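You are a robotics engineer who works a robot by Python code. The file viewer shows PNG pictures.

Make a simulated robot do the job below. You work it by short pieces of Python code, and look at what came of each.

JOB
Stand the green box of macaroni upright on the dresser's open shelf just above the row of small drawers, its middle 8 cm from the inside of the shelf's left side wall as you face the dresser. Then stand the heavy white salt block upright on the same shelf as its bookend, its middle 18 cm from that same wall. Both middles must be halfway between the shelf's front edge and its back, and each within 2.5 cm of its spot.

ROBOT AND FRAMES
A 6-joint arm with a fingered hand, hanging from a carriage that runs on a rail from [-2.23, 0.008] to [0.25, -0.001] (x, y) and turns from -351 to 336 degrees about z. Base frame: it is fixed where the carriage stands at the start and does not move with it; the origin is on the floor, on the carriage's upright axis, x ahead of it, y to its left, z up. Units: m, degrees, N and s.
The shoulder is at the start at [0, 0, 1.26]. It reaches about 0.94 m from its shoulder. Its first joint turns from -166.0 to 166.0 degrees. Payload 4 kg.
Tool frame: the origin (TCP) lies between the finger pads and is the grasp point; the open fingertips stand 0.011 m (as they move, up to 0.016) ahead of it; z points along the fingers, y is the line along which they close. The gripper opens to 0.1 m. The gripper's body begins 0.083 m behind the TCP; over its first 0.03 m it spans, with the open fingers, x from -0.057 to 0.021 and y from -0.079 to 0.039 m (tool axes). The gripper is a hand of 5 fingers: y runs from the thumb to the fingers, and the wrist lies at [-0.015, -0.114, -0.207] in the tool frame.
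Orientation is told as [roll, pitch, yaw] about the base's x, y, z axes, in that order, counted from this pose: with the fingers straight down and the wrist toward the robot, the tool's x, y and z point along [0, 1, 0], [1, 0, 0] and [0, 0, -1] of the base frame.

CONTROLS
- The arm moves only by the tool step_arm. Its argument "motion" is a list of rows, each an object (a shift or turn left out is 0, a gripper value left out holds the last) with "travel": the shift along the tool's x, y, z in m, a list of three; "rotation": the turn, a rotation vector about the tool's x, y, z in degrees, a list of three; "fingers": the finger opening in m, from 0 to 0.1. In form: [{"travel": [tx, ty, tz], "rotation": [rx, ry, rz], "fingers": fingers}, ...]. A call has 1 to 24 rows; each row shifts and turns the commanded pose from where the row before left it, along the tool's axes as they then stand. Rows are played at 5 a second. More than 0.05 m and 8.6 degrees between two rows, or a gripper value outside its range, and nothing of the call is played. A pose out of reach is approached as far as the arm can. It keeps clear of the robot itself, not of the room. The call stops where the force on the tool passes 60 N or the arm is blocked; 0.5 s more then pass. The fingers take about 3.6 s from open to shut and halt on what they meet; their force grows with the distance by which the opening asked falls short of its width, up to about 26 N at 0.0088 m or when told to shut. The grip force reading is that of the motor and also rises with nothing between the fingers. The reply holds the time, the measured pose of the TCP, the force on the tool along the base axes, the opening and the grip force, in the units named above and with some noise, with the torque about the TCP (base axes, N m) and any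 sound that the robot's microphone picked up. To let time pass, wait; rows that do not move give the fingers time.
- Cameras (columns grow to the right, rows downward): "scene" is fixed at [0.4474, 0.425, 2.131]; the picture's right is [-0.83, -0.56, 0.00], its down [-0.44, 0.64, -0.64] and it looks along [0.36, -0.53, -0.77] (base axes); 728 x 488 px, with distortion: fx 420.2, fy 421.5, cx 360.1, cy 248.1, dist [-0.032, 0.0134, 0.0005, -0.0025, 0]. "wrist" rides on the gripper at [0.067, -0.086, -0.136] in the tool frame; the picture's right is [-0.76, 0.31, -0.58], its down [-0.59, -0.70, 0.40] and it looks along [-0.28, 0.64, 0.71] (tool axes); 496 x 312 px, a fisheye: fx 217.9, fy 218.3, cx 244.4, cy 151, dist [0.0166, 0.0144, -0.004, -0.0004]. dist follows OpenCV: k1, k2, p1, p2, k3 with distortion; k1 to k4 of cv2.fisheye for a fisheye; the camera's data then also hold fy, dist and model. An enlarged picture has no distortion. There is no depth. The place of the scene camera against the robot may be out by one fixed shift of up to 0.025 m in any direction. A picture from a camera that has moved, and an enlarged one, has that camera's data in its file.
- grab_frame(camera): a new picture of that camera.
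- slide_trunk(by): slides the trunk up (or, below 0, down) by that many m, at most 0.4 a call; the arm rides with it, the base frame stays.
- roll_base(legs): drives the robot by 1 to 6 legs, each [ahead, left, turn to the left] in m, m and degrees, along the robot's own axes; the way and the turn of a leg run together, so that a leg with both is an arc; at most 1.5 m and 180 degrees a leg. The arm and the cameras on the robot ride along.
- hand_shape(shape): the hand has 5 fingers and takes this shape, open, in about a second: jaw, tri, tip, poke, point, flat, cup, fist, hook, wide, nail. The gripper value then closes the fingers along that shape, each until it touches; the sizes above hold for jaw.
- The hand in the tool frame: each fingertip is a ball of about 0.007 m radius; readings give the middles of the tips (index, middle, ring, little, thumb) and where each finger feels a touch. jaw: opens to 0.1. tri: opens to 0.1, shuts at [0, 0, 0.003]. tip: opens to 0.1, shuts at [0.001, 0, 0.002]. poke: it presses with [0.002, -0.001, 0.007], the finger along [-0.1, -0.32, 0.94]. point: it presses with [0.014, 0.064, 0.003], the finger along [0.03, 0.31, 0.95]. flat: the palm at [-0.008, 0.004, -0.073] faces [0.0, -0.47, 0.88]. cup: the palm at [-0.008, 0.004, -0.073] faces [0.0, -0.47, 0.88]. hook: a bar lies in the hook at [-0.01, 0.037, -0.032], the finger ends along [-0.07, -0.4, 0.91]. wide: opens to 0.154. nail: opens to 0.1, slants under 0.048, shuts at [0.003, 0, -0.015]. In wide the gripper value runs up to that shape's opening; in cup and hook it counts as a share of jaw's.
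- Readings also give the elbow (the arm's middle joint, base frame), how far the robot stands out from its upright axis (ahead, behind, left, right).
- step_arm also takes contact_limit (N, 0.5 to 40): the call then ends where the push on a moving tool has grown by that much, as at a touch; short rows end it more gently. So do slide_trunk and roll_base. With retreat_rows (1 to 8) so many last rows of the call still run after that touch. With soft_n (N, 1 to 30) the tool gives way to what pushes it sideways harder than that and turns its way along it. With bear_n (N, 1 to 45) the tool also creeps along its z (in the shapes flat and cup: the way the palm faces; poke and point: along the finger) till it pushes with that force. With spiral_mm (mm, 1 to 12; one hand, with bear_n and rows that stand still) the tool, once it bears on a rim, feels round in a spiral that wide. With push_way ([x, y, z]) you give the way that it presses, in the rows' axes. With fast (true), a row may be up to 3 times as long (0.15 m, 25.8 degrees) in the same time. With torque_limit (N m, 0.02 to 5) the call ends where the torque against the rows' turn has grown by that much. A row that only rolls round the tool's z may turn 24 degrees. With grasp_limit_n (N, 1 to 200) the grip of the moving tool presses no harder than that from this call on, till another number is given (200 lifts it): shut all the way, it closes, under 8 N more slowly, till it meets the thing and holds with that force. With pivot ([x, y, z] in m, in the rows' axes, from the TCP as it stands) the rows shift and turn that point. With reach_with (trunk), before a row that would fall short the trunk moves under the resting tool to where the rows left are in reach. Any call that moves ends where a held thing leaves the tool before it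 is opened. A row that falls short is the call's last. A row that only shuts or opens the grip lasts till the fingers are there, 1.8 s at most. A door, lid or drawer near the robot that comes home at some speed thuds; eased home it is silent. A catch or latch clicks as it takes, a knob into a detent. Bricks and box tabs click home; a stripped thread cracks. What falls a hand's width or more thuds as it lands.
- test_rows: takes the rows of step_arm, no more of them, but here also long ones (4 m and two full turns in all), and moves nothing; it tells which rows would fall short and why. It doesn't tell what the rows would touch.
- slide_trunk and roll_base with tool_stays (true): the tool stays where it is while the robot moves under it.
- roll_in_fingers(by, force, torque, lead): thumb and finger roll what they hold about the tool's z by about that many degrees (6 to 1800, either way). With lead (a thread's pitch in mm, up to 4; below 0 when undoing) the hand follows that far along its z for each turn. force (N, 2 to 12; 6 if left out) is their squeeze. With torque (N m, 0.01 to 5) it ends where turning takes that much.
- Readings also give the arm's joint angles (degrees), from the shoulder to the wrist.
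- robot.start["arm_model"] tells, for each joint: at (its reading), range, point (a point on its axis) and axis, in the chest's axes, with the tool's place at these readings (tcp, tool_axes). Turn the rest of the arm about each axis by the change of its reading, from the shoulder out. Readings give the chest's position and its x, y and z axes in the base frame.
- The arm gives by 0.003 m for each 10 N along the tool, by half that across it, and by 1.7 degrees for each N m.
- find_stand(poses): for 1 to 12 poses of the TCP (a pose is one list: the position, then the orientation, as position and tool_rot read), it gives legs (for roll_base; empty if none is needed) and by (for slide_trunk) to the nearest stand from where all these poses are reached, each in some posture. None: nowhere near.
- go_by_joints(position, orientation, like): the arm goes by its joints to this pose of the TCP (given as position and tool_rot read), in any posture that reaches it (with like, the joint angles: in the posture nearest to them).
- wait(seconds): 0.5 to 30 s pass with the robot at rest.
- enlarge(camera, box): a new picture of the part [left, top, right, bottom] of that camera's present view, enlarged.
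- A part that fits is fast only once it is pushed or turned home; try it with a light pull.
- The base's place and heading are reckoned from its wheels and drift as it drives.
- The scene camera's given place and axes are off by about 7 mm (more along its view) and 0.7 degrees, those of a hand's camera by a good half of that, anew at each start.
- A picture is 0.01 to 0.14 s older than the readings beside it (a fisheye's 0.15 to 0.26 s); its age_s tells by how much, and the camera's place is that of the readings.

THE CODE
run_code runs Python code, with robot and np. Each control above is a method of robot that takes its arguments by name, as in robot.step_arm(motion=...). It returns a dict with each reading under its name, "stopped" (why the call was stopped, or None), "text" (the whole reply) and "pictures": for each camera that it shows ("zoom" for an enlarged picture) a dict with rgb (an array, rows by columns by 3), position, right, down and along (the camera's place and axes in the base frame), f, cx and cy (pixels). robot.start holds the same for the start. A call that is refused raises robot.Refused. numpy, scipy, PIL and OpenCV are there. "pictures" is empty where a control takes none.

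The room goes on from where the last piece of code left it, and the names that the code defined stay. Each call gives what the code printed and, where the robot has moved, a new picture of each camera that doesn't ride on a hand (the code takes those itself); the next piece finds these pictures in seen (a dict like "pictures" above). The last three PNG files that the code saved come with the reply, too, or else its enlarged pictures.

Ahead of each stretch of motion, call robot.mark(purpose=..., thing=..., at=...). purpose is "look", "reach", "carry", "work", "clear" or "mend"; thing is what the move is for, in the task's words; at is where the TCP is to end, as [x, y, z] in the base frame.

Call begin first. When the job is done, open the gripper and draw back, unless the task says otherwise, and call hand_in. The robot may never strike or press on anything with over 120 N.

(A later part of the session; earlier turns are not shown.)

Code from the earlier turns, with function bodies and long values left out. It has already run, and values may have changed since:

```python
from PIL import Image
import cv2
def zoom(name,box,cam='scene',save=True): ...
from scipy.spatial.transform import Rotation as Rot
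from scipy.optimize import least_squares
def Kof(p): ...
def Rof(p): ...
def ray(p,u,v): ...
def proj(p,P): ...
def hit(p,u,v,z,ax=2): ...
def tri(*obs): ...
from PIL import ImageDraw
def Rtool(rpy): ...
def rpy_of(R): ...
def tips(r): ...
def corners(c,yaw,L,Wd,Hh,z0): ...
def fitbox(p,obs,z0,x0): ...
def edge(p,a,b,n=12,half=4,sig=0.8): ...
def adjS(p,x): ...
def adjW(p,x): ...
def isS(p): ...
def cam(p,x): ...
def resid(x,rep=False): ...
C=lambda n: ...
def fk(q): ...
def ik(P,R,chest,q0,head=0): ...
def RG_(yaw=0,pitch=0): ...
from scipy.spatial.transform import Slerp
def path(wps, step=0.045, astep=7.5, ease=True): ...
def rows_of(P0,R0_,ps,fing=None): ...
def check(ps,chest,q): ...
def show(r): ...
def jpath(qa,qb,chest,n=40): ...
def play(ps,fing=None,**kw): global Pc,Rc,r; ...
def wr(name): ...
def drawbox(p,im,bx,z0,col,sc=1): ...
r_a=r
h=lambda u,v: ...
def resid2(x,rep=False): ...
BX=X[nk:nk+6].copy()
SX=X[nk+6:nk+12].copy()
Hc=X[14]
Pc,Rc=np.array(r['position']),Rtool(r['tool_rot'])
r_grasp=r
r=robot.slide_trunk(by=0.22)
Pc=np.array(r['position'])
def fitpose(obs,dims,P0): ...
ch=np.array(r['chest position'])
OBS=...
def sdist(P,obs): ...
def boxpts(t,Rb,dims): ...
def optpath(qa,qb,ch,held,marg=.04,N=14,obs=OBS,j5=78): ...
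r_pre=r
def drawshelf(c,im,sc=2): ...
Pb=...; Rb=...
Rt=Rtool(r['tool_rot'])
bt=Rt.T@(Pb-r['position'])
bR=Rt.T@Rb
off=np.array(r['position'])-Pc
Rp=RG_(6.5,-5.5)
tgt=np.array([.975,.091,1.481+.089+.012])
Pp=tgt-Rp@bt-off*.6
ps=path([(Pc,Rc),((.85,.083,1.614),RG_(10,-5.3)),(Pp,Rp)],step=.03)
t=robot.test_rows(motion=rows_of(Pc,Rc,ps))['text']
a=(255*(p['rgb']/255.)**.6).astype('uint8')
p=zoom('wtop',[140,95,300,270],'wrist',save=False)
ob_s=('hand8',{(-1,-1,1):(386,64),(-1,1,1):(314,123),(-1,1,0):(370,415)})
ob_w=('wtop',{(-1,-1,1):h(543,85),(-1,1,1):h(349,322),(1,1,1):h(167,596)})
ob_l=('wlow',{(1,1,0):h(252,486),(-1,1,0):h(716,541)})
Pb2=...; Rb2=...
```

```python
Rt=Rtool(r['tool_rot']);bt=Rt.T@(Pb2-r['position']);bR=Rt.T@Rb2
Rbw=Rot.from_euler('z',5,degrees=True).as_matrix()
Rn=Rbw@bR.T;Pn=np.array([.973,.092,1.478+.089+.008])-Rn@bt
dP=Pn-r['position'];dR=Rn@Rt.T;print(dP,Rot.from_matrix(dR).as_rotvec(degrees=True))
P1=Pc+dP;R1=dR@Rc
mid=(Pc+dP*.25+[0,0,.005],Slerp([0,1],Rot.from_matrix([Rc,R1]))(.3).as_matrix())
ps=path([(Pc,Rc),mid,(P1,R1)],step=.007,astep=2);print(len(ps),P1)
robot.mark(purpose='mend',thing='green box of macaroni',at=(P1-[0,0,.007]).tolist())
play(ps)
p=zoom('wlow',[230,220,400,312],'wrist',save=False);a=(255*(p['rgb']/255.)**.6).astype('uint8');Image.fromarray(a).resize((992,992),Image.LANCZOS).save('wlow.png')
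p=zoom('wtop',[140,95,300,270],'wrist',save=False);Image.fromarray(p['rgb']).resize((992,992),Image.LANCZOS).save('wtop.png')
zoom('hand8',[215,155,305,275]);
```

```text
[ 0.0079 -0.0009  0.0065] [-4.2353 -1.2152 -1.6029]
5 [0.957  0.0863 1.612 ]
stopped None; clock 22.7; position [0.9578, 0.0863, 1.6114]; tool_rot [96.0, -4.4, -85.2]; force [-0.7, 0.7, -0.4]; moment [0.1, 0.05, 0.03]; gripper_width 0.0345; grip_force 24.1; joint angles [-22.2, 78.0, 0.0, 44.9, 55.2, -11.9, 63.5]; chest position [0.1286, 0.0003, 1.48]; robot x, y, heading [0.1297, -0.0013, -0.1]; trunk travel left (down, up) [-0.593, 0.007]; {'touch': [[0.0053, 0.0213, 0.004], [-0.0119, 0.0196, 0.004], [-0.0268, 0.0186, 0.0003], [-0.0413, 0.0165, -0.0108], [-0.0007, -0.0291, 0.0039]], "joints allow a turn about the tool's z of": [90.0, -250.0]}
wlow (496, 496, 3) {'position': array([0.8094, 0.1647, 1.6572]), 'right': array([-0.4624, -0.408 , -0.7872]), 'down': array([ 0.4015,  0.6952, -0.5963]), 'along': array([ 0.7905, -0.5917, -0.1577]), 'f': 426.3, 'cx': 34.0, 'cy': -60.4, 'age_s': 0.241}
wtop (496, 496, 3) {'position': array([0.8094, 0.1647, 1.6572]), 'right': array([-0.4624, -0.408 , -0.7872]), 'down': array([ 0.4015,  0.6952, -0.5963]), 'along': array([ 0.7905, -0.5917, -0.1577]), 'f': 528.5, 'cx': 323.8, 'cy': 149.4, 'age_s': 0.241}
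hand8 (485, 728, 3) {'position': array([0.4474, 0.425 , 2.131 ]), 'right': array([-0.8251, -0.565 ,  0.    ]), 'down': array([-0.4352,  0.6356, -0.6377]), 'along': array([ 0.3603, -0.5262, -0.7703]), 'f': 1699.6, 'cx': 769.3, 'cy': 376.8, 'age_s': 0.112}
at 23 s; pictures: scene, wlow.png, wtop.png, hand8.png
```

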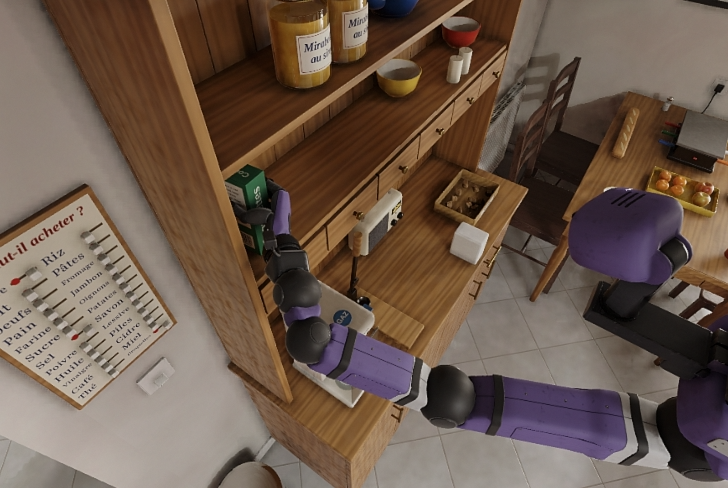

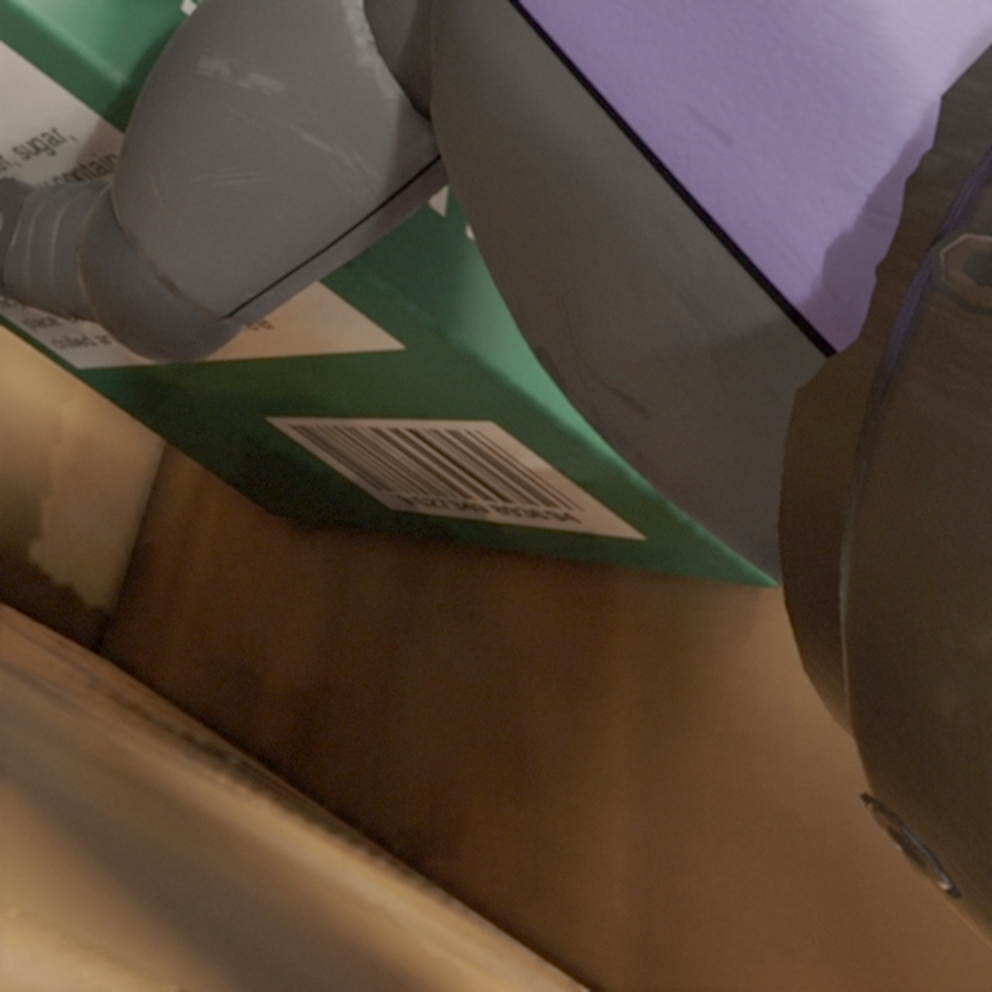

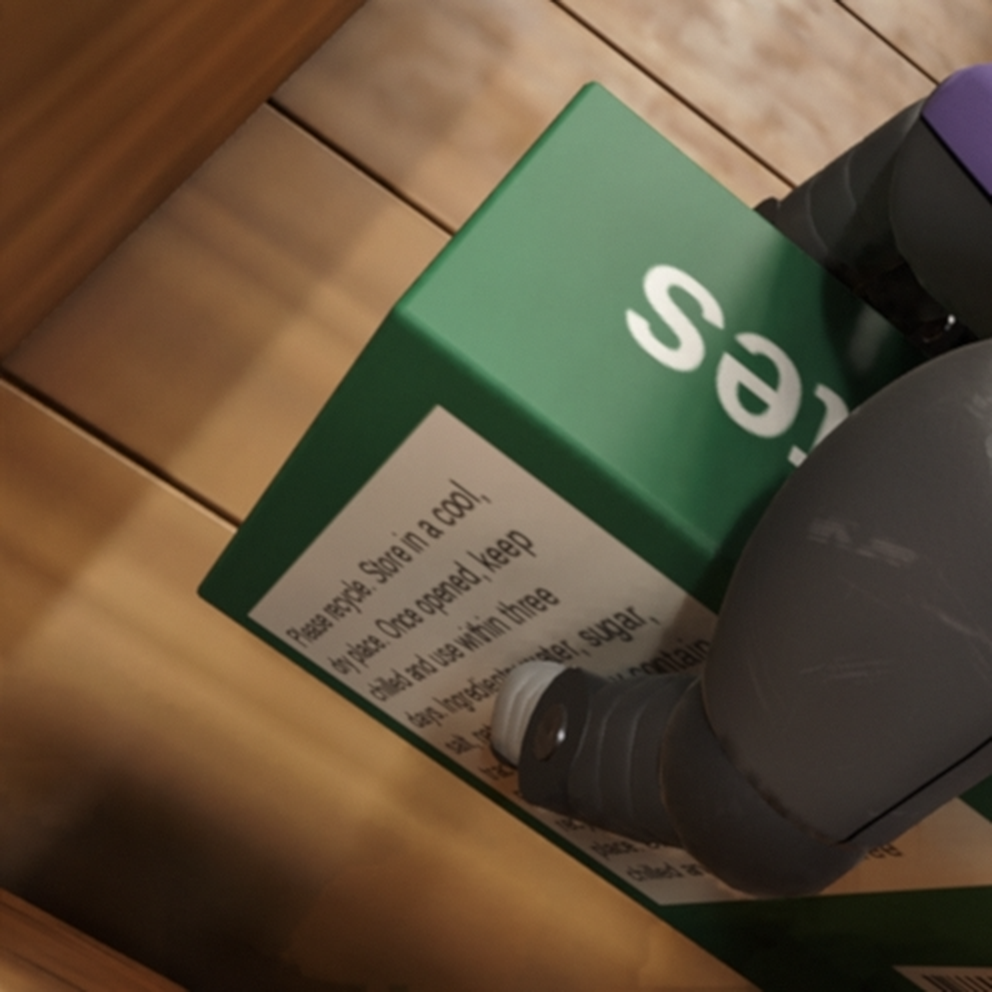

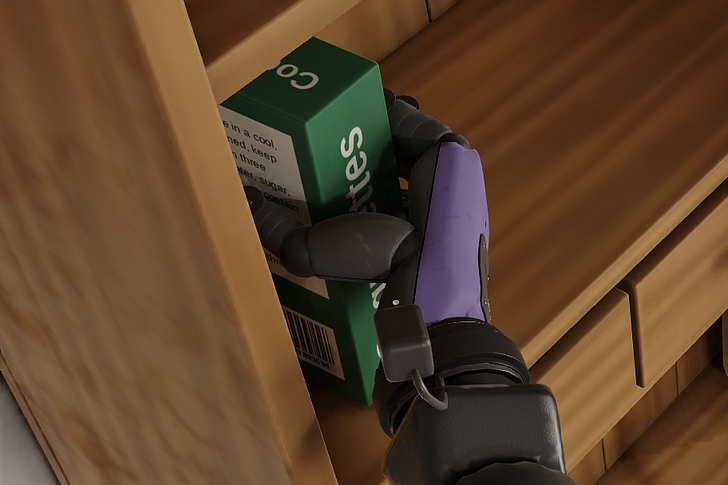

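```python
ob_s=('hand8',{(-1,-1,1):(378,64),(-1,1,1):(303,122),(-1,1,0):(366,406)})
ob_w=('wtop',{(-1,-1,1):h(593,78),(-1,1,1):h(396,305),(1,1,1):h(196,593)})
ob_l=('wlow',{(1,1,0):h(274,514),(-1,1,0):h(779,587)})
for obs in([ob_s],[ob_w,ob_l],[ob_s,ob_w,ob_l]):
    Pb2,Rb2,e=fitpose(obs,BX[3:],Pc);print(Pb2,Rot.from_matrix(Rb2).as_euler('xyz',degrees=True),e,'base mid',Pb2-Rb2[:,2]*BX[5]/2)
print(hit(C('wlow'),*h(102,654),1.478));print(r['text'])
```

```text
[0.9698 0.0844 1.5633] [3.7673 1.0678 3.9382] 3.3445174665102384e-14 base mid [0.9678 0.0901 1.4744]
[0.9686 0.0923 1.5704] [1.9919 0.763  4.729 ] 0.5637174573330798 base mid [0.9671 0.0953 1.4814]
[0.9684 0.0923 1.5704] [1.9643 0.6801 4.7612] 1.536378578940846 base mid [0.9671 0.0952 1.4814]
[1.085  0.1682 1.478 ]
clock: 22.7
position: [0.9578, 0.0863, 1.6114]
tool_rot: [96.0, -4.4, -85.2]
force: [-0.7, 0.7, -0.4]
moment: [0.1, 0.05, 0.03]
gripper_width: 0.0345
grip_force: 24.1
shape: jaw
fingertips: [[0.0054, 0.024, 0.0041], [-0.0123, 0.0237, 0.0043], [-0.027, 0.0235, -0.0003], [-0.0431, 0.0208, -0.0111], [-0.0005, -0.0334, 0.0032]]
touch: [[0.0053, 0.0213, 0.004], [-0.0119, 0.0196, 0.004], [-0.0268, 0.0186, 0.0003], [-0.0413, 0.0165, -0.0108], [-0.0007, -0.0291, 0.0039]]
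joint angles: [-22.2, 78.0, 0.0, 44.9, 55.2, -11.9, 63.5]
elbow: [0.4731, 0.1415, 1.4365]
joints allow a turn about the tool's z of: [90.0, -250.0]
trunk travel left (down, up): [-0.593, 0.007]
robot x, y, heading: [0.1297, -0.0013, -0.1]
stands out: [0.846, 0.094, 0.287, 0.094]
chest position: [0.1286, 0.0003, 1.48]
chest axes: [[1.0, -0.0023, -0.0001], [0.0023, 1.0, 0.0001], [0.0001, -0.0001, 1.0]]
at 23 s; pictures: none, as the robot has not moved
```

```python
Ra=Rtool(r_a['tool_rot']);Pa=np.array(r_a['position'])
def tl(u,v,xt):
    o,d=ray(C('hand2'),u-10,v+1);o=Ra.T@(o-Pa);d=Ra.T@d;return (o+d*(xt-o[0])/d[0]).round(3)
for n,a in dict(itip=(246,86,.006),ipip=(301,120,.008),imcp=(360,160,.01),iprox_in=(335,163,.01),palm=(333,180,.01),palm2=(322,210,.0),ltip=(250,144,-.043),lpip=(282,181,-.045),lprox=(315,208,-.045),ttip=(193,221,0),tip=(230,235,0),tmcp=(288,240,0),tbase=(365,240,.005),tin=(325,214,.003),tout=(325,262,.003),cuffL=(362,352,-.015),cuffL2=(385,380,-.015),blockL=(392,400,-.015),cam1=(450,320,.067),cam2=(478,296,.067),cam3=(480,350,.067)).items(): print(n,tl(*a))
sb3={(1,-1,1):(298,55),(-1,-1,1):(536,166),(-1,1,1):(464,259),(1,1,1):(224,149),(-1,-1,0):(472,346),(1,1,0):(178,331),(-1,1,0):(407,443)}
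print(fitbox(C('salt'),sb3,Hc,SX),SX)
for pit in(0,12):
  for nm,P,zc,yw in [('pre',(.57,-.626,1.0),1.28,0),('g',(.675,-.626,.986),1.28,0),('sh',(.968,-.008,1.58),1.48,3)]:
    q,e,pts=ik(P,RG_(yw,pit),np.array([.1286,0,zc]),[0,40,0,80,0,-30,60]);print(pit,nm,q.round(0),round(e,4),pts[2].round(3),pts[3].round(3),pts[4].round(3))
```

```text
itip [0.006 0.056 0.   ]
ipip [ 0.008  0.045 -0.038]
imcp [ 0.01   0.031 -0.078]
iprox_in [ 0.01   0.021 -0.065]
palm [ 0.01   0.007 -0.066]
palm2 [ 0.    -0.011 -0.067]
ltip [-0.043  0.051 -0.019]
lpip [-0.045  0.033 -0.045]
lprox [-0.045  0.023 -0.07 ]
ttip [ 0.    -0.059  0.003]
tip [ 0.    -0.057 -0.02 ]
tmcp [ 0.    -0.043 -0.053]
tbase [ 0.005 -0.024 -0.095]
tin [ 0.003 -0.015 -0.069]
tout [ 0.003 -0.05  -0.077]
cuffL [-0.015 -0.089 -0.114]
cuffL2 [-0.015 -0.102 -0.13 ]
blockL [-0.015 -0.113 -0.137]
cam1 [ 0.067 -0.1   -0.138]
cam2 [ 0.067 -0.077 -0.149]
cam3 [ 0.067 -0.112 -0.157]
(array([ 0.6803, -0.628 , -0.5238,  0.107 ,  0.065 ,  0.1172]), np.float64(4.549539417251367)) [ 0.6812 -0.6287 -0.62    0.1078  0.0649  0.1171]
0 pre [ 70.  35.   0.  59. -33.  -4.  92.] 0.0 [ 0.213 -0.229  0.998] [ 0.301 -0.465  0.98 ] [ 0.363 -0.512  0.985]
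0 g [ 59.  48.   0.  32. -23.   9.  86.] 0.0 [ 0.283 -0.26   1.061] [ 0.406 -0.466  0.983] [ 0.468 -0.512  0.971]
0 sh [-14.  76.   0.  50.  54. -23.  62.] 0.0 [0.486 0.092 1.423] [0.704 0.147 1.538] [0.755 0.095 1.565]
12 pre [ 70.  36.   0.  66. -34. -20.  89.] 0.0 [ 0.214 -0.231  1.   ] [ 0.302 -0.467  1.015] [ 0.364 -0.512  1.028]
12 g [ 59.  46.   0.  45. -21. -10.  83.] 0.0 [ 0.279 -0.25   1.047] [ 0.408 -0.464  1.013] [ 0.469 -0.512  1.014]
12 sh [-15.  83.   0.  41.  60. -30.  53.] 0.0 [0.489 0.095 1.475] [0.708 0.153 1.586] [0.757 0.095 1.608]
at 23 s; pictures: none, as the robot has not moved
```

```python
def ortho(c,rr,xt,du,size=640):
    Rr=Rtool(rr['tool_rot']);ys=np.linspace(-.09,.07,size);zs=np.linspace(.03,-.13,size)
    Y,Zz=np.meshgrid(ys,zs);P=np.array(rr['position'])+np.c_[np.full(Y.size,xt),Y.ravel(),Zz.ravel()]@Rr.T
    uv=(proj(c,P)+du).astype('float32');a=cv2.remap(c['rgb'],uv[:,0].reshape(size,size),uv[:,1].reshape(size,size),cv2.INTER_CUBIC)
    im=Image.fromarray((255*(a/255.)**.6).astype('uint8'));d=ImageDraw.Draw(im)
    for y in(-.0325,0,.0325): u=(y+.09)/.16*size;d.line([(u,0),(u,size)],fill='red')
    for z in np.arange(0,-.081,-.02): v=(.03-z)/.16*size;d.line([(0,v),(size,v)],fill='yellow');d.text((2,v),'%.2f'%z)
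    for t_ in rr['fingertips']: u=(t_[1]+.09)/.16*size;v=(.03-t_[2])/.16*size;d.ellipse([u-3,v-3,u+3,v+3],fill='cyan')
    return im
a=ortho(C('hand2'),r_a,0,np.array([10,-1]))
print(proj(C('hand6'),tips(r_pre))[4],proj(C('hand4'),tips(r_grasp))[4])
b=ortho(C('hand4'),r_grasp,0,np.array([277,267])-proj(C('hand4'),tips(r_grasp))[4])
im=Image.new('RGB',(1280,640));im.paste(a,(0,0));im.paste(b,(640,0));im.save('ortho.png')
```

```text
[363.5656 283.51  ] [270.8427 266.5024]
at 23 s; pictures: ortho.png
```

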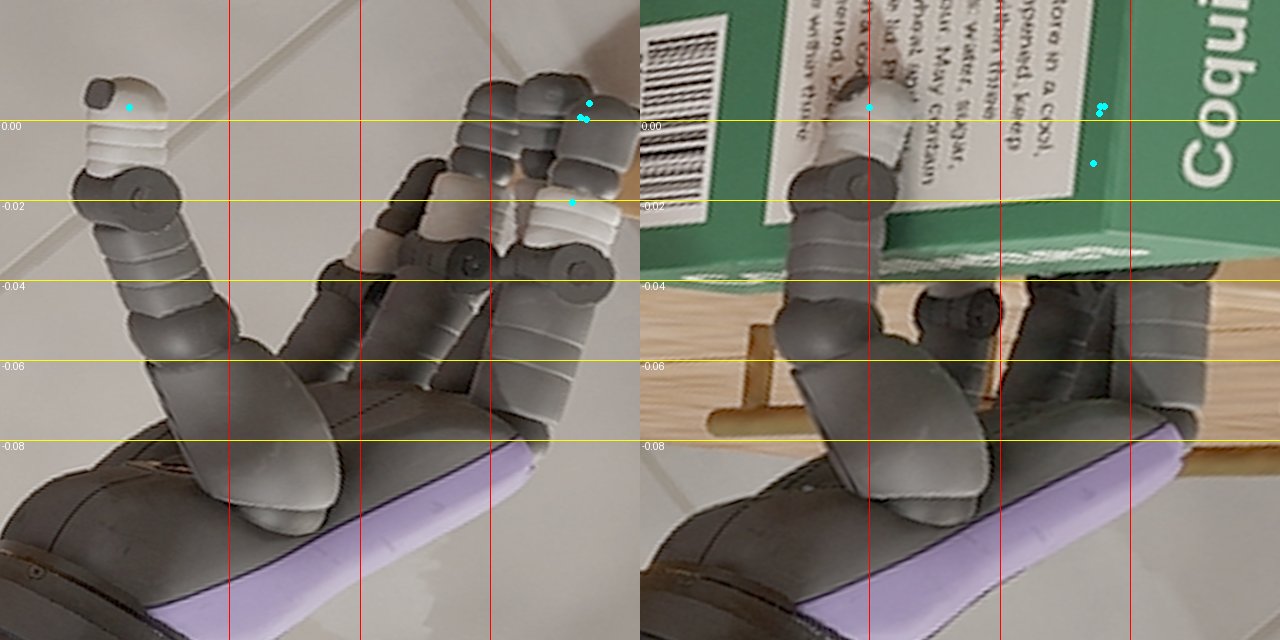

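```python
Rs=RG_(0,15);Ppre=np.array([.572,-.626,.995+.18])
handpts=np.array([[x,y,z] for x in(-.055,.02) for y,z in((-.068,.012),(.067,.012),(0,.012),(.05,-.07),(-.09,-.114),(-.115,-.14))]+[[.085,-.11,-.135],[.085,-.07,-.135]])
OBS2=OBS+[((.905,.063,1.478),(1.03,.125,1.657))]
Pr1=Pc+np.array([-.085,-.0075,0]);Pr2=np.array([.80,.03,1.595]);Rr2=RG_(10,-2)
qa=ik(Pr2,Rr2,ch,r['joint angles'])[0];qb=ik(Ppre,Rs,ch,[70,35,0,60,-33,-20,90])[0];print(qa,qb)
wp=optpath(qa,qb,ch,handpts,marg=.06,obs=OBS2,j5=76)
ps4=path([(Pc,Rc),(Pr1,Rc)]+wp,step=.049,astep=8);print(len(ps4))
check(ps4,ch,r['joint angles'])
print([round(float(sdist(p_+handpts@r_.T,OBS).min()),3) for p_,r_ in ps4])
print(robot.test_rows(motion=rows_of(Pc,Rc,ps4[:24]))['text'])
for nm,P,zc,yw in [('pre',(.572,-.626,.995),1.30,0),('g',(.672,-.626,.986),1.30,0),('presh',(.79,-.025,1.588),1.48,15),('sh',(.966,-.008,1.58),1.48,3)]:
    q,e,pts=ik(P,RG_(yw,15),np.array([.1286,0,zc]),[0,40,0,80,0,-30,60]);print(nm,q.round(0),round(e,4),pts[2].round(3),pts[3].round(3),pts[4].round(3))
```

```text
[-22.7167  59.6622   0.     103.2428  74.1553 -37.5365  24.2945] [ 69.1978  35.5804   0.      63.7485 -32.645  -19.8465  85.9651]
23
[0.938 0.086 1.612] [-23.  74.  55.  57. -15.  59.] 0.0 elb [0.47 0.14 1.41] w [0.72 0.18 1.57]
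[0.902 0.083 1.612] [-24.  69.  68.  60. -18.  51.] 0.0 elb [0.46 0.15 1.38] w [0.69 0.18 1.57]
[0.855 0.074 1.611] [-25.  64.  84.  65. -24.  40.] 0.0 elb [0.44 0.15 1.35] w [0.64 0.16 1.57]
[0.815 0.05  1.602] [-25.  61.  98.  71. -32.  29.] 0.0 elb [0.44 0.14 1.33] w [0.59 0.13 1.57]
[0.796 0.009 1.589] [-21.  59. 105.  75. -38.  23.] 0.0 elb [0.44 0.12 1.32] w [0.58 0.09 1.57]
[ 0.792 -0.037  1.576] [-17.  57. 107.  74. -40.  23.] 0.0 elb [0.45 0.09 1.31] w [0.57 0.05 1.56]
[ 0.786 -0.082  1.561] [-12.  54. 109.  74. -43.  23.] 0.0 elb [0.45 0.07 1.29] w [0.57 0.02 1.54]
[ 0.779 -0.126  1.544] [ -7.  52. 111.  72. -45.  24.] 0.0 elb [0.44 0.04 1.28] w [ 0.57 -0.02  1.53]
[ 0.769 -0.17   1.527] [ -2.  49. 112.  70. -48.  27.] 0.0 elb [0.43 0.01 1.27] w [ 0.56 -0.06  1.52]
[ 0.76  -0.213  1.507] [  3.  47. 112.  66. -49.  30.] 0.0 elb [ 0.42 -0.01  1.25] w [ 0.56 -0.09  1.5 ]
[ 0.754 -0.255  1.485] [  7.  44. 111.  61. -50.  36.] 0.0 elb [ 0.41 -0.04  1.24] w [ 0.56 -0.12  1.48]
[ 0.749 -0.296  1.462] [ 12.  41. 109.  56. -49.  42.] 0.0 elb [ 0.4  -0.06  1.23] w [ 0.56 -0.16  1.46]
[ 0.743 -0.337  1.437] [ 16.  39. 106.  50. -48.  48.] 0.0 elb [ 0.38 -0.07  1.22] w [ 0.56 -0.19  1.44]
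[ 0.736 -0.376  1.41 ] [ 21.  37. 103.  43. -46.  55.] 0.0 elb [ 0.37 -0.09  1.21] w [ 0.56 -0.22  1.42]
[ 0.727 -0.414  1.382] [ 26.  35. 100.  36. -45.  61.] 0.0 elb [ 0.35 -0.11  1.2 ] w [ 0.55 -0.25  1.39]
[ 0.716 -0.451  1.354] [ 31.  34.  96.  29. -43.  67.] 0.0 elb [ 0.33 -0.12  1.19] w [ 0.54 -0.29  1.37]
[ 0.703 -0.487  1.324] [ 36.  32.  93.  20. -41.  73.] 0.0 elb [ 0.32 -0.14  1.19] w [ 0.53 -0.33  1.34]
[ 0.687 -0.52   1.294] [ 42.  32.  89.  12. -38.  78.] 0.0 elb [ 0.3  -0.15  1.18] w [ 0.51 -0.36  1.32]
[ 0.667 -0.552  1.264] [ 48.  31.  84.   2. -34.  82.] 0.0 elb [ 0.28 -0.17  1.18] w [ 0.49 -0.4   1.29]
[ 0.643 -0.58   1.234] [ 54.  32.  79.  -9. -30.  86.] 0.0 elb [ 0.26 -0.18  1.18] w [ 0.46 -0.44  1.26]
[ 0.612 -0.604  1.205] [ 61.  33.  73. -20. -26.  87.] 0.0 elb [ 0.24 -0.2   1.19] w [ 0.42 -0.47  1.24]
[ 0.587 -0.619  1.185] [ 66.  34.  67. -28. -22.  87.] 0.0 elb [ 0.22 -0.22  1.2 ] w [ 0.39 -0.5   1.22]
[ 0.572 -0.626  1.175] [ 69.  36.  64. -33. -20.  86.] 0.0 elb [ 0.22 -0.23  1.2 ] w [ 0.37 -0.51  1.21]
[0.015, 0.018, 0.027, 0.064, 0.063, 0.058, 0.058, 0.061, 0.057, 0.056, 0.059, 0.062, 0.062, 0.064, 0.071, 0.084, 0.108, 0.138, 0.174, 0.215, 0.259, 0.295, 0.314]
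every row is in reach
fingertips at the last pose, as now bent (base frame): [[0.579, -0.651, 1.181], [0.575, -0.65, 1.164], [0.567, -0.649, 1.151], [0.552, -0.647, 1.138], [0.577, -0.593, 1.176]]
pre [ 69.  36.   0.  64. -33. -20.  86.] 0.0 [ 0.216 -0.23   1.02 ] [ 0.306 -0.466  1.023] [ 0.368 -0.512  1.034]
g [ 59.  46.   0.  44. -21. -11.  81.] 0.0 [ 0.278 -0.25   1.067] [ 0.407 -0.464  1.026] [ 0.468 -0.512  1.025]
presh [-14.  65.   0. 102.  84. -54.   4.] 0.0337 [0.471 0.083 1.358] [0.561 0.105 1.592] [0.581 0.03  1.6  ]
sh [-15.  86.   0.  39.  61. -32.  51.] 0.0 [0.489 0.096 1.489] [0.709 0.154 1.598] [0.756 0.095 1.619]
at 23 s; pictures: scene
```

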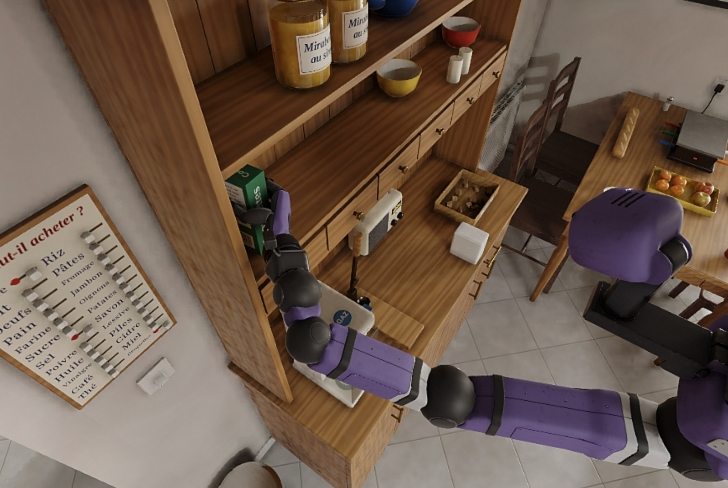

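```python
for x in(.75,.78,.82,.86,.90):
  for pit in(0,5,10,15):
    o=[]
    for yw in(5,15,25):
        q,e,pts=ik((x,-.02,1.585),RG_(yw,pit),ch,[-14,60,0,100,70,-45,20]);o.append('%d/%d(%.3f)'%(q[4],q[5],e))
    print(x,pit,o)
```

```text
0.75 0 ['83/-36(0.002)', '83/-51(0.004)', '83/-67(0.003)']
0.75 5 ['83/-36(0.021)', '83/-51(0.022)', '83/-67(0.020)']
0.75 10 ['83/-36(0.039)', '83/-51(0.039)', '83/-68(0.036)']
0.75 15 ['83/-37(0.058)', '83/-51(0.056)', '83/-68(0.053)']
0.78 0 ['79/-36(0.000)', '77/-51(0.000)', '67/-66(0.000)']
0.78 5 ['83/-37(0.006)', '83/-52(0.005)', '83/-67(0.002)']
0.78 10 ['83/-38(0.024)', '83/-52(0.023)', '83/-68(0.019)']
0.78 15 ['83/-38(0.042)', '83/-53(0.039)', '83/-68(0.035)']
0.82 0 ['73/-36(0.000)', '66/-50(0.000)', '47/-64(0.000)']
0.82 5 ['79/-38(0.000)', '74/-52(0.000)', '62/-67(0.000)']
0.82 10 ['83/-39(0.003)', '83/-53(0.000)', '77/-68(0.000)']
0.82 15 ['83/-40(0.019)', '83/-53(0.015)', '83/-68(0.009)']
0.86 0 ['66/-35(0.000)', '56/-48(0.000)', '35/-60(0.000)']
0.86 5 ['71/-38(0.000)', '64/-51(0.000)', '45/-64(0.000)']
0.86 10 ['77/-39(0.000)', '71/-53(0.000)', '56/-66(0.000)']
0.86 15 ['82/-41(0.000)', '78/-54(0.000)', '69/-67(0.000)']
0.9 0 ['60/-33(0.000)', '49/-45(0.000)', '27/-55(0.000)']
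0.9 5 ['64/-36(0.000)', '54/-48(0.000)', '33/-59(0.000)']
0.9 10 ['69/-38(0.000)', '60/-51(0.000)', '41/-63(0.000)']
0.9 15 ['73/-40(0.000)', '66/-52(0.000)', '50/-65(0.000)']
at 23 s; pictures: none, as the robot has not moved
```

```python
robot.mark(purpose='clear',thing='green box of macaroni',at=Pr2.tolist())
play([(Pc,Rc)],0.078);print(r['fingertips'])
p=zoom('wlow',[230,220,400,312],'wrist',save=False);a=(255*(p['rgb']/255.)**.6).astype('uint8');Image.fromarray(a).resize((992,992),Image.LANCZOS).save('wlow.png')
p=zoom('wtop',[140,95,300,270],'wrist',save=False);Image.fromarray(p['rgb']).resize((992,992),Image.LANCZOS).save('wtop.png')
zoom('hand8',[215,155,305,275]);
```

```text
stopped None; clock 24.5; position [0.9607, 0.087, 1.6128]; tool_rot [96.1, -4.5, -85.3]; force [-0.4, 0.5, -0.7]; moment [-0.01, -0.03, -0.02]; gripper_width 0.0748; grip_force 0.1; joint angles [-22.3, 78.2, 0.0, 44.3, 55.2, -11.7, 63.6]; chest position [0.1286, 0.0003, 1.48]; robot x, y, heading [0.1297, -0.0013, -0.1]; trunk travel left (down, up) [-0.593, 0.007]; {'mean force': [-0.38, 0.4, -0.13], 'touch': [None, None, None, None, [0.0005, -0.034, -0.0507]], "joints allow a turn about the tool's z of": [90.0, -250.0]}
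[[0.0058, 0.0448, 0.0027], [-0.0122, 0.0457, 0.0038], [-0.0278, 0.0459, 0.001], [-0.042, 0.046, -0.017], [0.0001, -0.0482, 0.0021]]
wlow (496, 496, 3) {'position': array([0.8096, 0.1638, 1.6582]), 'right': array([-0.4632, -0.4066, -0.7874]), 'down': array([ 0.4026,  0.695 , -0.5957]), 'along': array([ 0.7895, -0.593 , -0.1582]), 'f': 426.3, 'cx': 34.0, 'cy': -60.4, 'age_s': 0.226}
wtop (496, 496, 3) {'position': array([0.8096, 0.1638, 1.6582]), 'right': array([-0.4632, -0.4066, -0.7874]), 'down': array([ 0.4026,  0.695 , -0.5957]), 'along': array([ 0.7895, -0.593 , -0.1582]), 'f': 528.5, 'cx': 323.8, 'cy': 149.4, 'age_s': 0.226}
hand8 (485, 728, 3) {'position': array([0.4474, 0.425 , 2.131 ]), 'right': array([-0.8251, -0.565 ,  0.    ]), 'down': array([-0.4352,  0.6356, -0.6377]), 'along': array([ 0.3603, -0.5262, -0.7703]), 'f': 1699.6, 'cx': 769.3, 'cy': 376.8, 'age_s': 0.097}
at 24 s; pictures: scene, wlow.png, wtop.png, hand8.png
```

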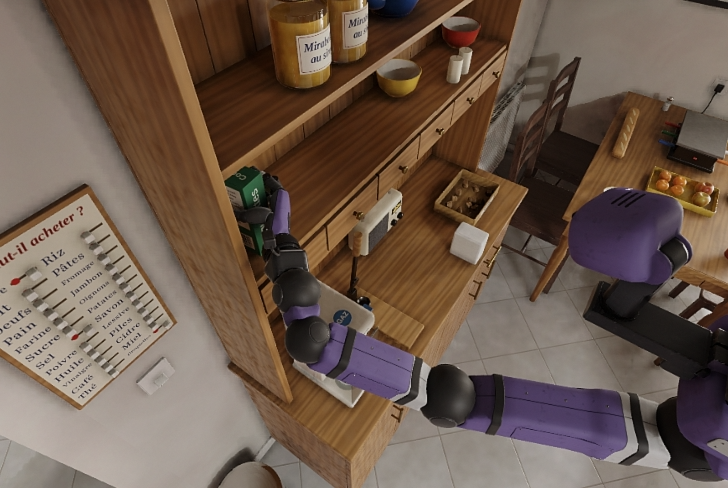

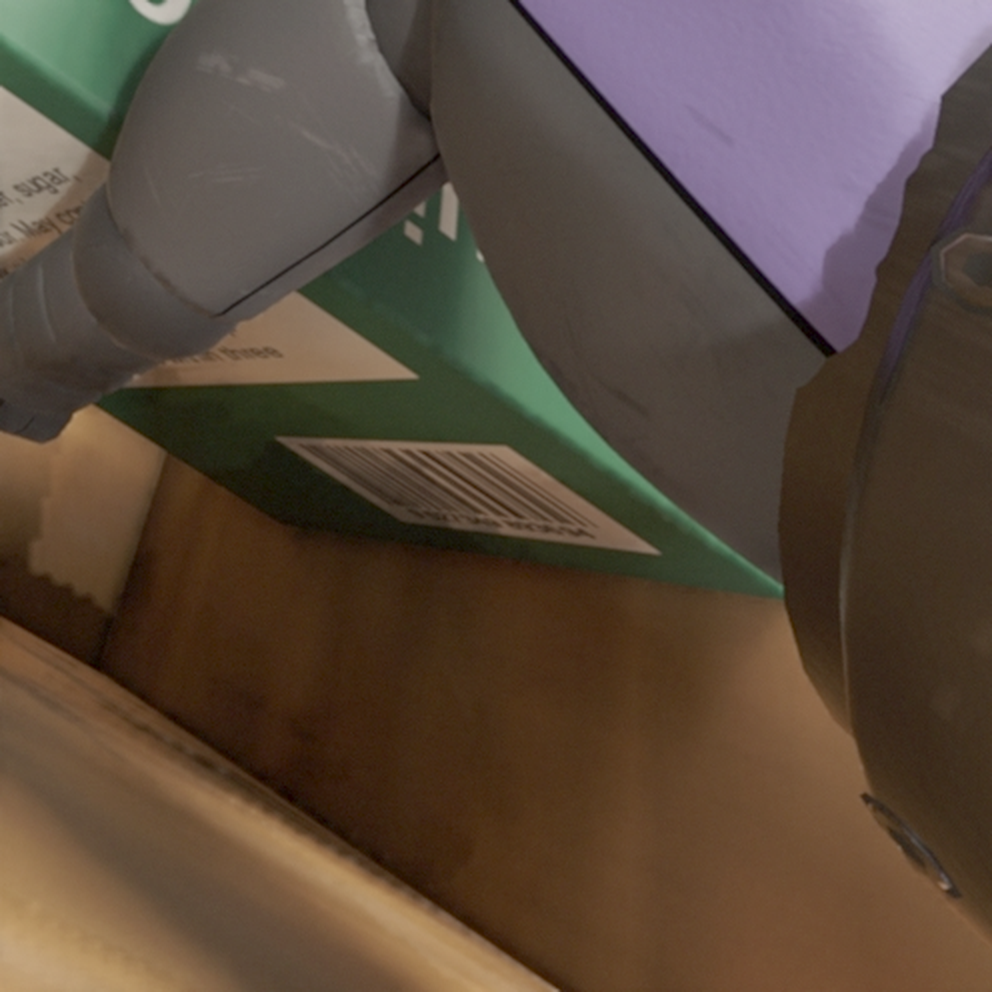

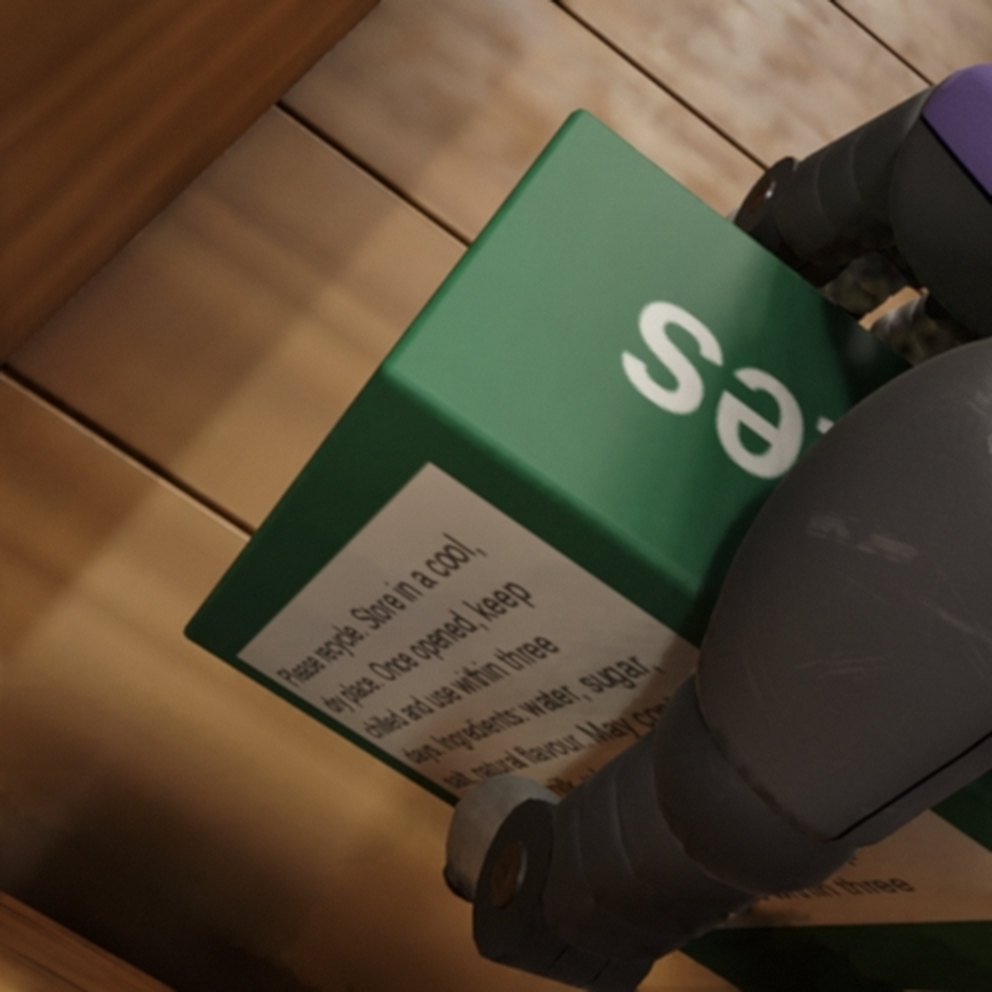

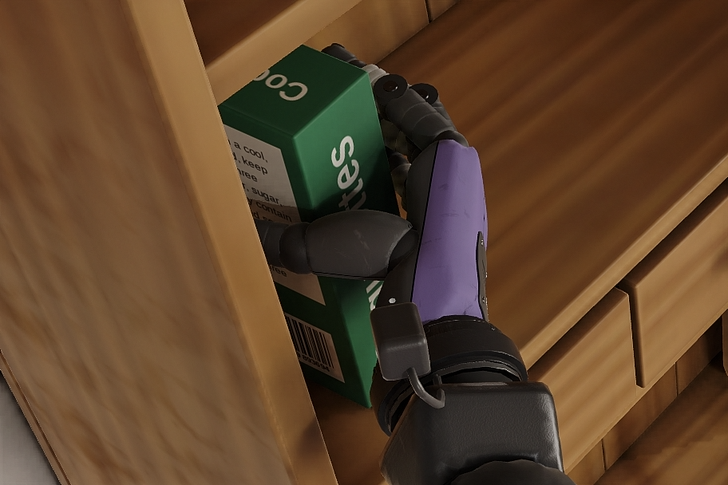

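```python
Rs=RG_(0,12);Ppre=np.array([.572,-.626,.995+.18])
Pr1=Pc+np.array([-.085,-.002,0])
qa=ik(Pr2,Rr2,ch,r['joint angles'])[0];qb=ik(Ppre,Rs,ch,[70,35,0,60,-33,-20,90])[0]
wp=optpath(qa,qb,ch,handpts,marg=.06,obs=OBS2,j5=76)
ps4=path([(Pc,Rc),(Pr1,Rc)]+wp,step=.047,astep=8);print(len(ps4))
cl=[round(float(sdist(p_+handpts@r_.T,OBS).min()),3) for p_,r_ in ps4];print(cl,[p_ for p_,_ in ps4[:5]])
fg=np.clip(.078+(np.arange(len(ps4))-5)*.004,.078,.1)
t=robot.test_rows(motion=rows_of(Pc,Rc,ps4))['text'];print(t)
if t.startswith('every row'):
    robot.mark(purpose='reach',thing='white salt block',at=[.671,-.626,.986])
    play(ps4,fg)
    if r['stopped'] is None:
        r=robot.slide_trunk(by=-0.18);show(r);Pc=Pc-[0,0,.18]
    p=zoom('ws2',[130,100,330,290],'wrist',save=False);im=Image.fromarray(p['rgb']).resize((992,992),Image.LANCZOS);drawbox(C('ws2'),im,SX,Hc,'blue',2);im.save('ws2.png')
    zoom('boxs',[215,155,305,275]);zoom('hand9',[440,210,550,310])
```

```text
24
[0.015, 0.015, 0.019, 0.054, 0.065, 0.059, 0.058, 0.062, 0.057, 0.056, 0.058, 0.061, 0.064, 0.063, 0.068, 0.075, 0.091, 0.115, 0.145, 0.18, 0.219, 0.262, 0.296, 0.314] [array([0.9386, 0.0862, 1.612 ]), array([0.9042, 0.0856, 1.612 ]), array([0.8587, 0.0817, 1.6113]), array([0.8203, 0.0583, 1.604 ]), array([0.7979, 0.0211, 1.5922])]
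every row is in reach
fingertips at the last pose, as now bent (base frame): [[0.577, -0.671, 1.183], [0.574, -0.672, 1.165], [0.568, -0.672, 1.15], [0.548, -0.672, 1.14], [0.576, -0.578, 1.177]]
stopped None; clock 29.7; position [0.5736, -0.6279, 1.1776]; tool_rot [78.0, -0.3, -89.9]; force [-1.4, -1.4, 0.8]; moment [-0.02, -0.03, 0.0]; gripper_width 0.1; grip_force 0.1; joint angles [69.2, 35.6, 0.0, 62.1, -32.7, -16.0, 86.8]; chest position [0.1287, 0.0002, 1.48]; robot x, y, heading [0.1297, -0.0013, -0.1]; trunk travel left (down, up) [-0.593, 0.007]; {"joints allow a turn about the tool's z of": [80.0, -30.0]}
stopped None; clock 32.5; position [0.5745, -0.627, 0.9969]; tool_rot [77.9, -0.3, -90.0]; force [0.1, -0.6, 0.7]; moment [0.02, 0.03, 0.04]; gripper_width 0.1; grip_force 0.0; joint angles [69.2, 35.6, 0.0, 62.2, -32.6, -16.1, 86.7]; chest position [0.1283, -0.0001, 1.3004]; robot x, y, heading [0.1297, -0.0013, -0.1]; trunk travel left (down, up) [-0.413, 0.187]; {}
ws2 (496, 496, 3) {'position': array([ 0.4546, -0.5416,  1.0903]), 'right': array([-0.7233, -0.3088, -0.6177]), 'down': array([ 0.2654,  0.7014, -0.6615]), 'along': array([ 0.6375, -0.6424, -0.4253]), 'f': 431.3, 'cx': 289.5, 'cy': 128.5, 'age_s': 0.236}
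boxs (485, 728, 3) {'position': array([0.4474, 0.425 , 2.131 ]), 'right': array([-0.8251, -0.565 ,  0.    ]), 'down': array([-0.4352,  0.6356, -0.6377]), 'along': array([ 0.3603, -0.5262, -0.7703]), 'f': 1699.6, 'cx': 769.3, 'cy': 376.8, 'age_s': 0.107}
hand9 (485, 728, 3) {'position': array([0.4474, 0.425 , 2.131 ]), 'right': array([-0.8251, -0.565 ,  0.    ]), 'down': array([-0.4352,  0.6356, -0.6377]), 'along': array([ 0.3603, -0.5262, -0.7703]), 'f': 2027.6, 'cx': -292.1, 'cy': 185.2, 'age_s': 0.107}
at 32 s; pictures: scene, ws2.png, boxs.png, hand9.png
```

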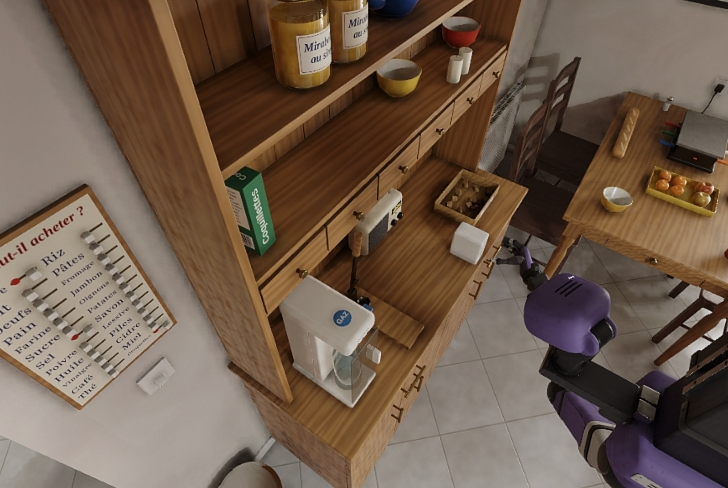

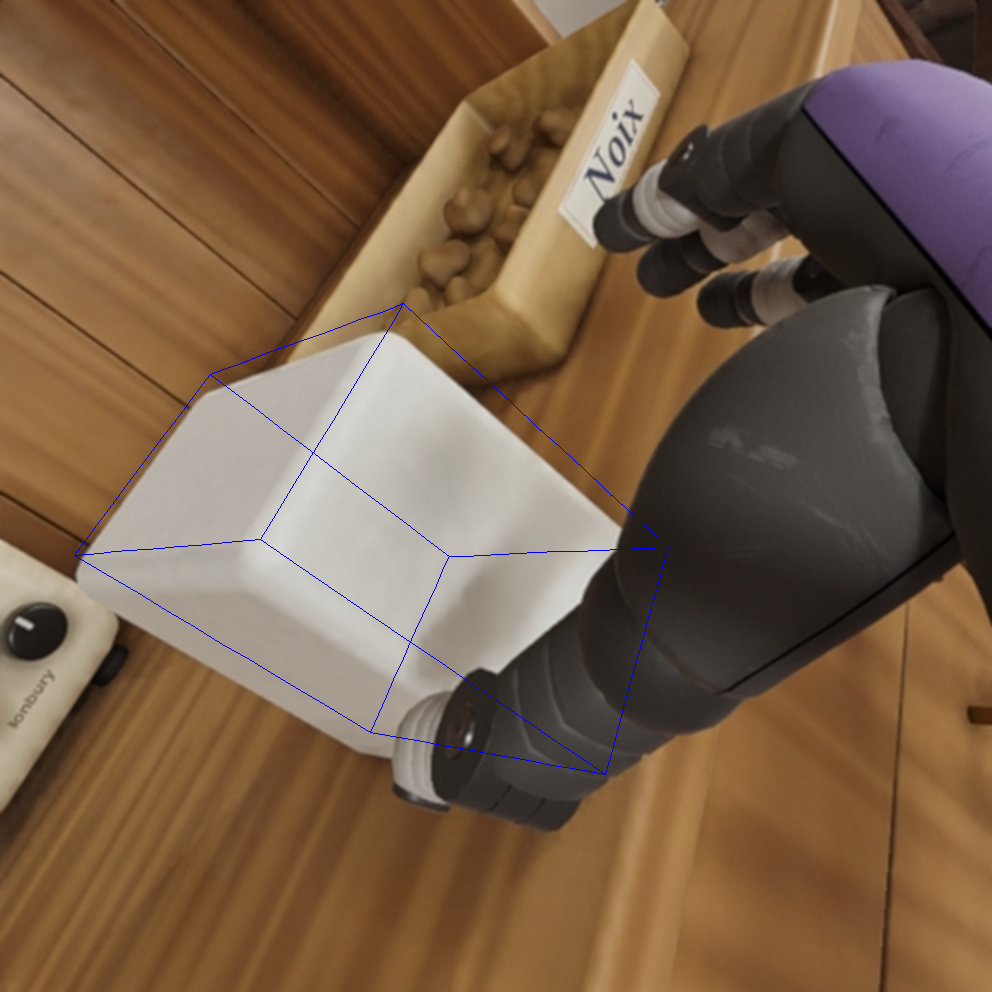

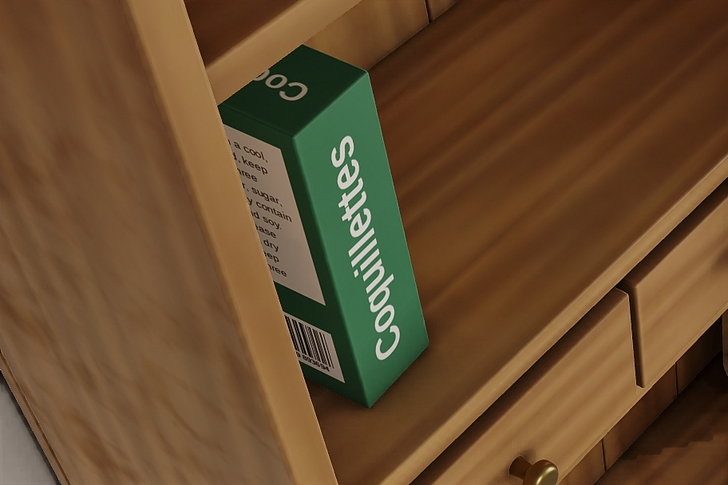

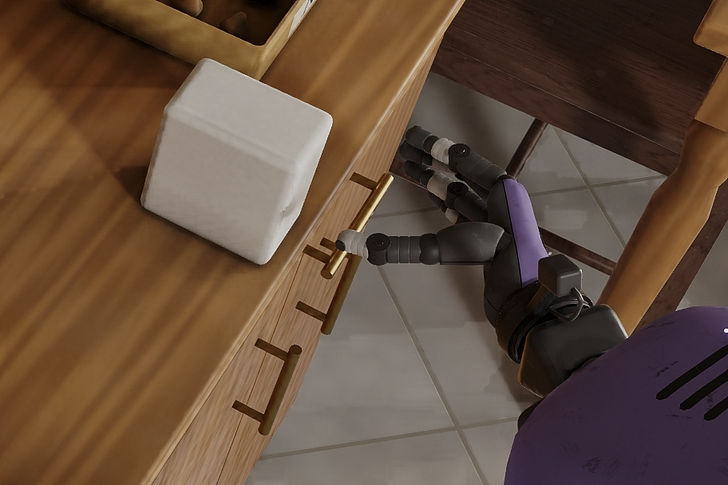

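```python
ob=('ws2',{(-1,-1,1):h(390,322),(1,-1,1):h(203,396),(1,1,1):h(68,580),(1,1,0):h(362,756),(-1,1,1):h(240,572)})
def f(x):
    Cn=corners(x[:2],x[2],*SX[3:],x[3]);return np.concatenate([proj(C('ws2'),Cn[k])[0]-uv for k,uv in ob[1].items()])
o=least_squares(f,[*SX[:3],Hc]);print(o.x,o.fun.round(1))
print(proj(C('hand9'),tips(r)))
zs=1.480
a=hit(C('boxs'),369,408,zs);b=hit(C('boxs'),429,345,zs);d=(a-b)/np.linalg.norm(a-b);mid=(a+b)/2+np.array([d[1],-d[0],0])*BX[3]/2
fr=hit(C('sl'),291,181,zs);bk=hit(C('up'),399,472,zs)
print(a,b,mid,'front',fr,'back',bk[0],'mid',(fr[0]+bk[0])/2);print(Pc,r['position'])
```

```text
[ 0.6833 -0.6225 -0.607   0.8992] [ 1.1  2.9 -1.5 -1.6 -3.1 -0.7 -0.2 -1.6  2.3  0.1]
[[405.3397 137.13  ]
 [399.6431 153.3037]
 [403.1887 170.531 ]
 [427.5726 196.3569]
 [339.675  241.5023]]
[0.9033 0.112  1.48  ] [0.9069 0.0637 1.48  ] [0.9638 0.0922 1.48  ] front [0.8661 0.1655 1.48  ] back 1.0835589026762267 mid 0.9748533270209269
[ 0.572 -0.626  0.995] [0.5745, -0.627, 0.9969]
at 32 s; pictures: none, as the robot has not moved
```

```python
Pg=Pc+np.array([.0985,.004,-.012])
ps=path([(Pc,Rc),(Pc+[.045,.004,-.007],Rc),(Pg,RG_(-.5,12))],step=.028)
robot.mark(purpose='reach',thing='white salt block',at=Pg.tolist())
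play(ps,np.linspace(.1,.09,len(ps)));print(r['fingertips'])
wr('ws3');zoom('hand9',[440,210,530,290]);
```

```text
stopped None; clock 34.1; position [0.6705, -0.6233, 0.9862]; tool_rot [78.1, -0.2, -90.4]; force [-4.8, -1.5, 0.5]; moment [0.05, -0.09, 0.02]; gripper_width 0.0777; grip_force 0.1; joint angles [58.9, 44.7, 0.0, 43.3, -20.8, -7.5, 81.9]; chest position [0.1278, -0.0002, 1.3003]; robot x, y, heading [0.1296, -0.0013, -0.2]; trunk travel left (down, up) [-0.413, 0.187]; {'touch': [[0.0091, 0.0321, -0.0443], None, None, None, [0.0006, -0.0374, 0.0044]], "joints allow a turn about the tool's z of": [60.0, -20.0]}
[[0.0062, 0.0503, 0.0016], [-0.0109, 0.0499, 0.0033], [-0.028, 0.0485, 0.0006], [-0.0434, 0.0483, -0.0184], [-0.0001, -0.0444, 0.004]]
hand9 (485, 728, 3) {'position': array([0.4474, 0.425 , 2.131 ]), 'right': array([-0.8251, -0.565 ,  0.    ]), 'down': array([-0.4352,  0.6356, -0.6377]), 'along': array([ 0.3603, -0.5262, -0.7703]), 'f': 2538.8, 'cx': -395.6, 'cy': 231.4, 'age_s': 0.113}
at 34 s; pictures: scene, ws3.png, hand9.png
```

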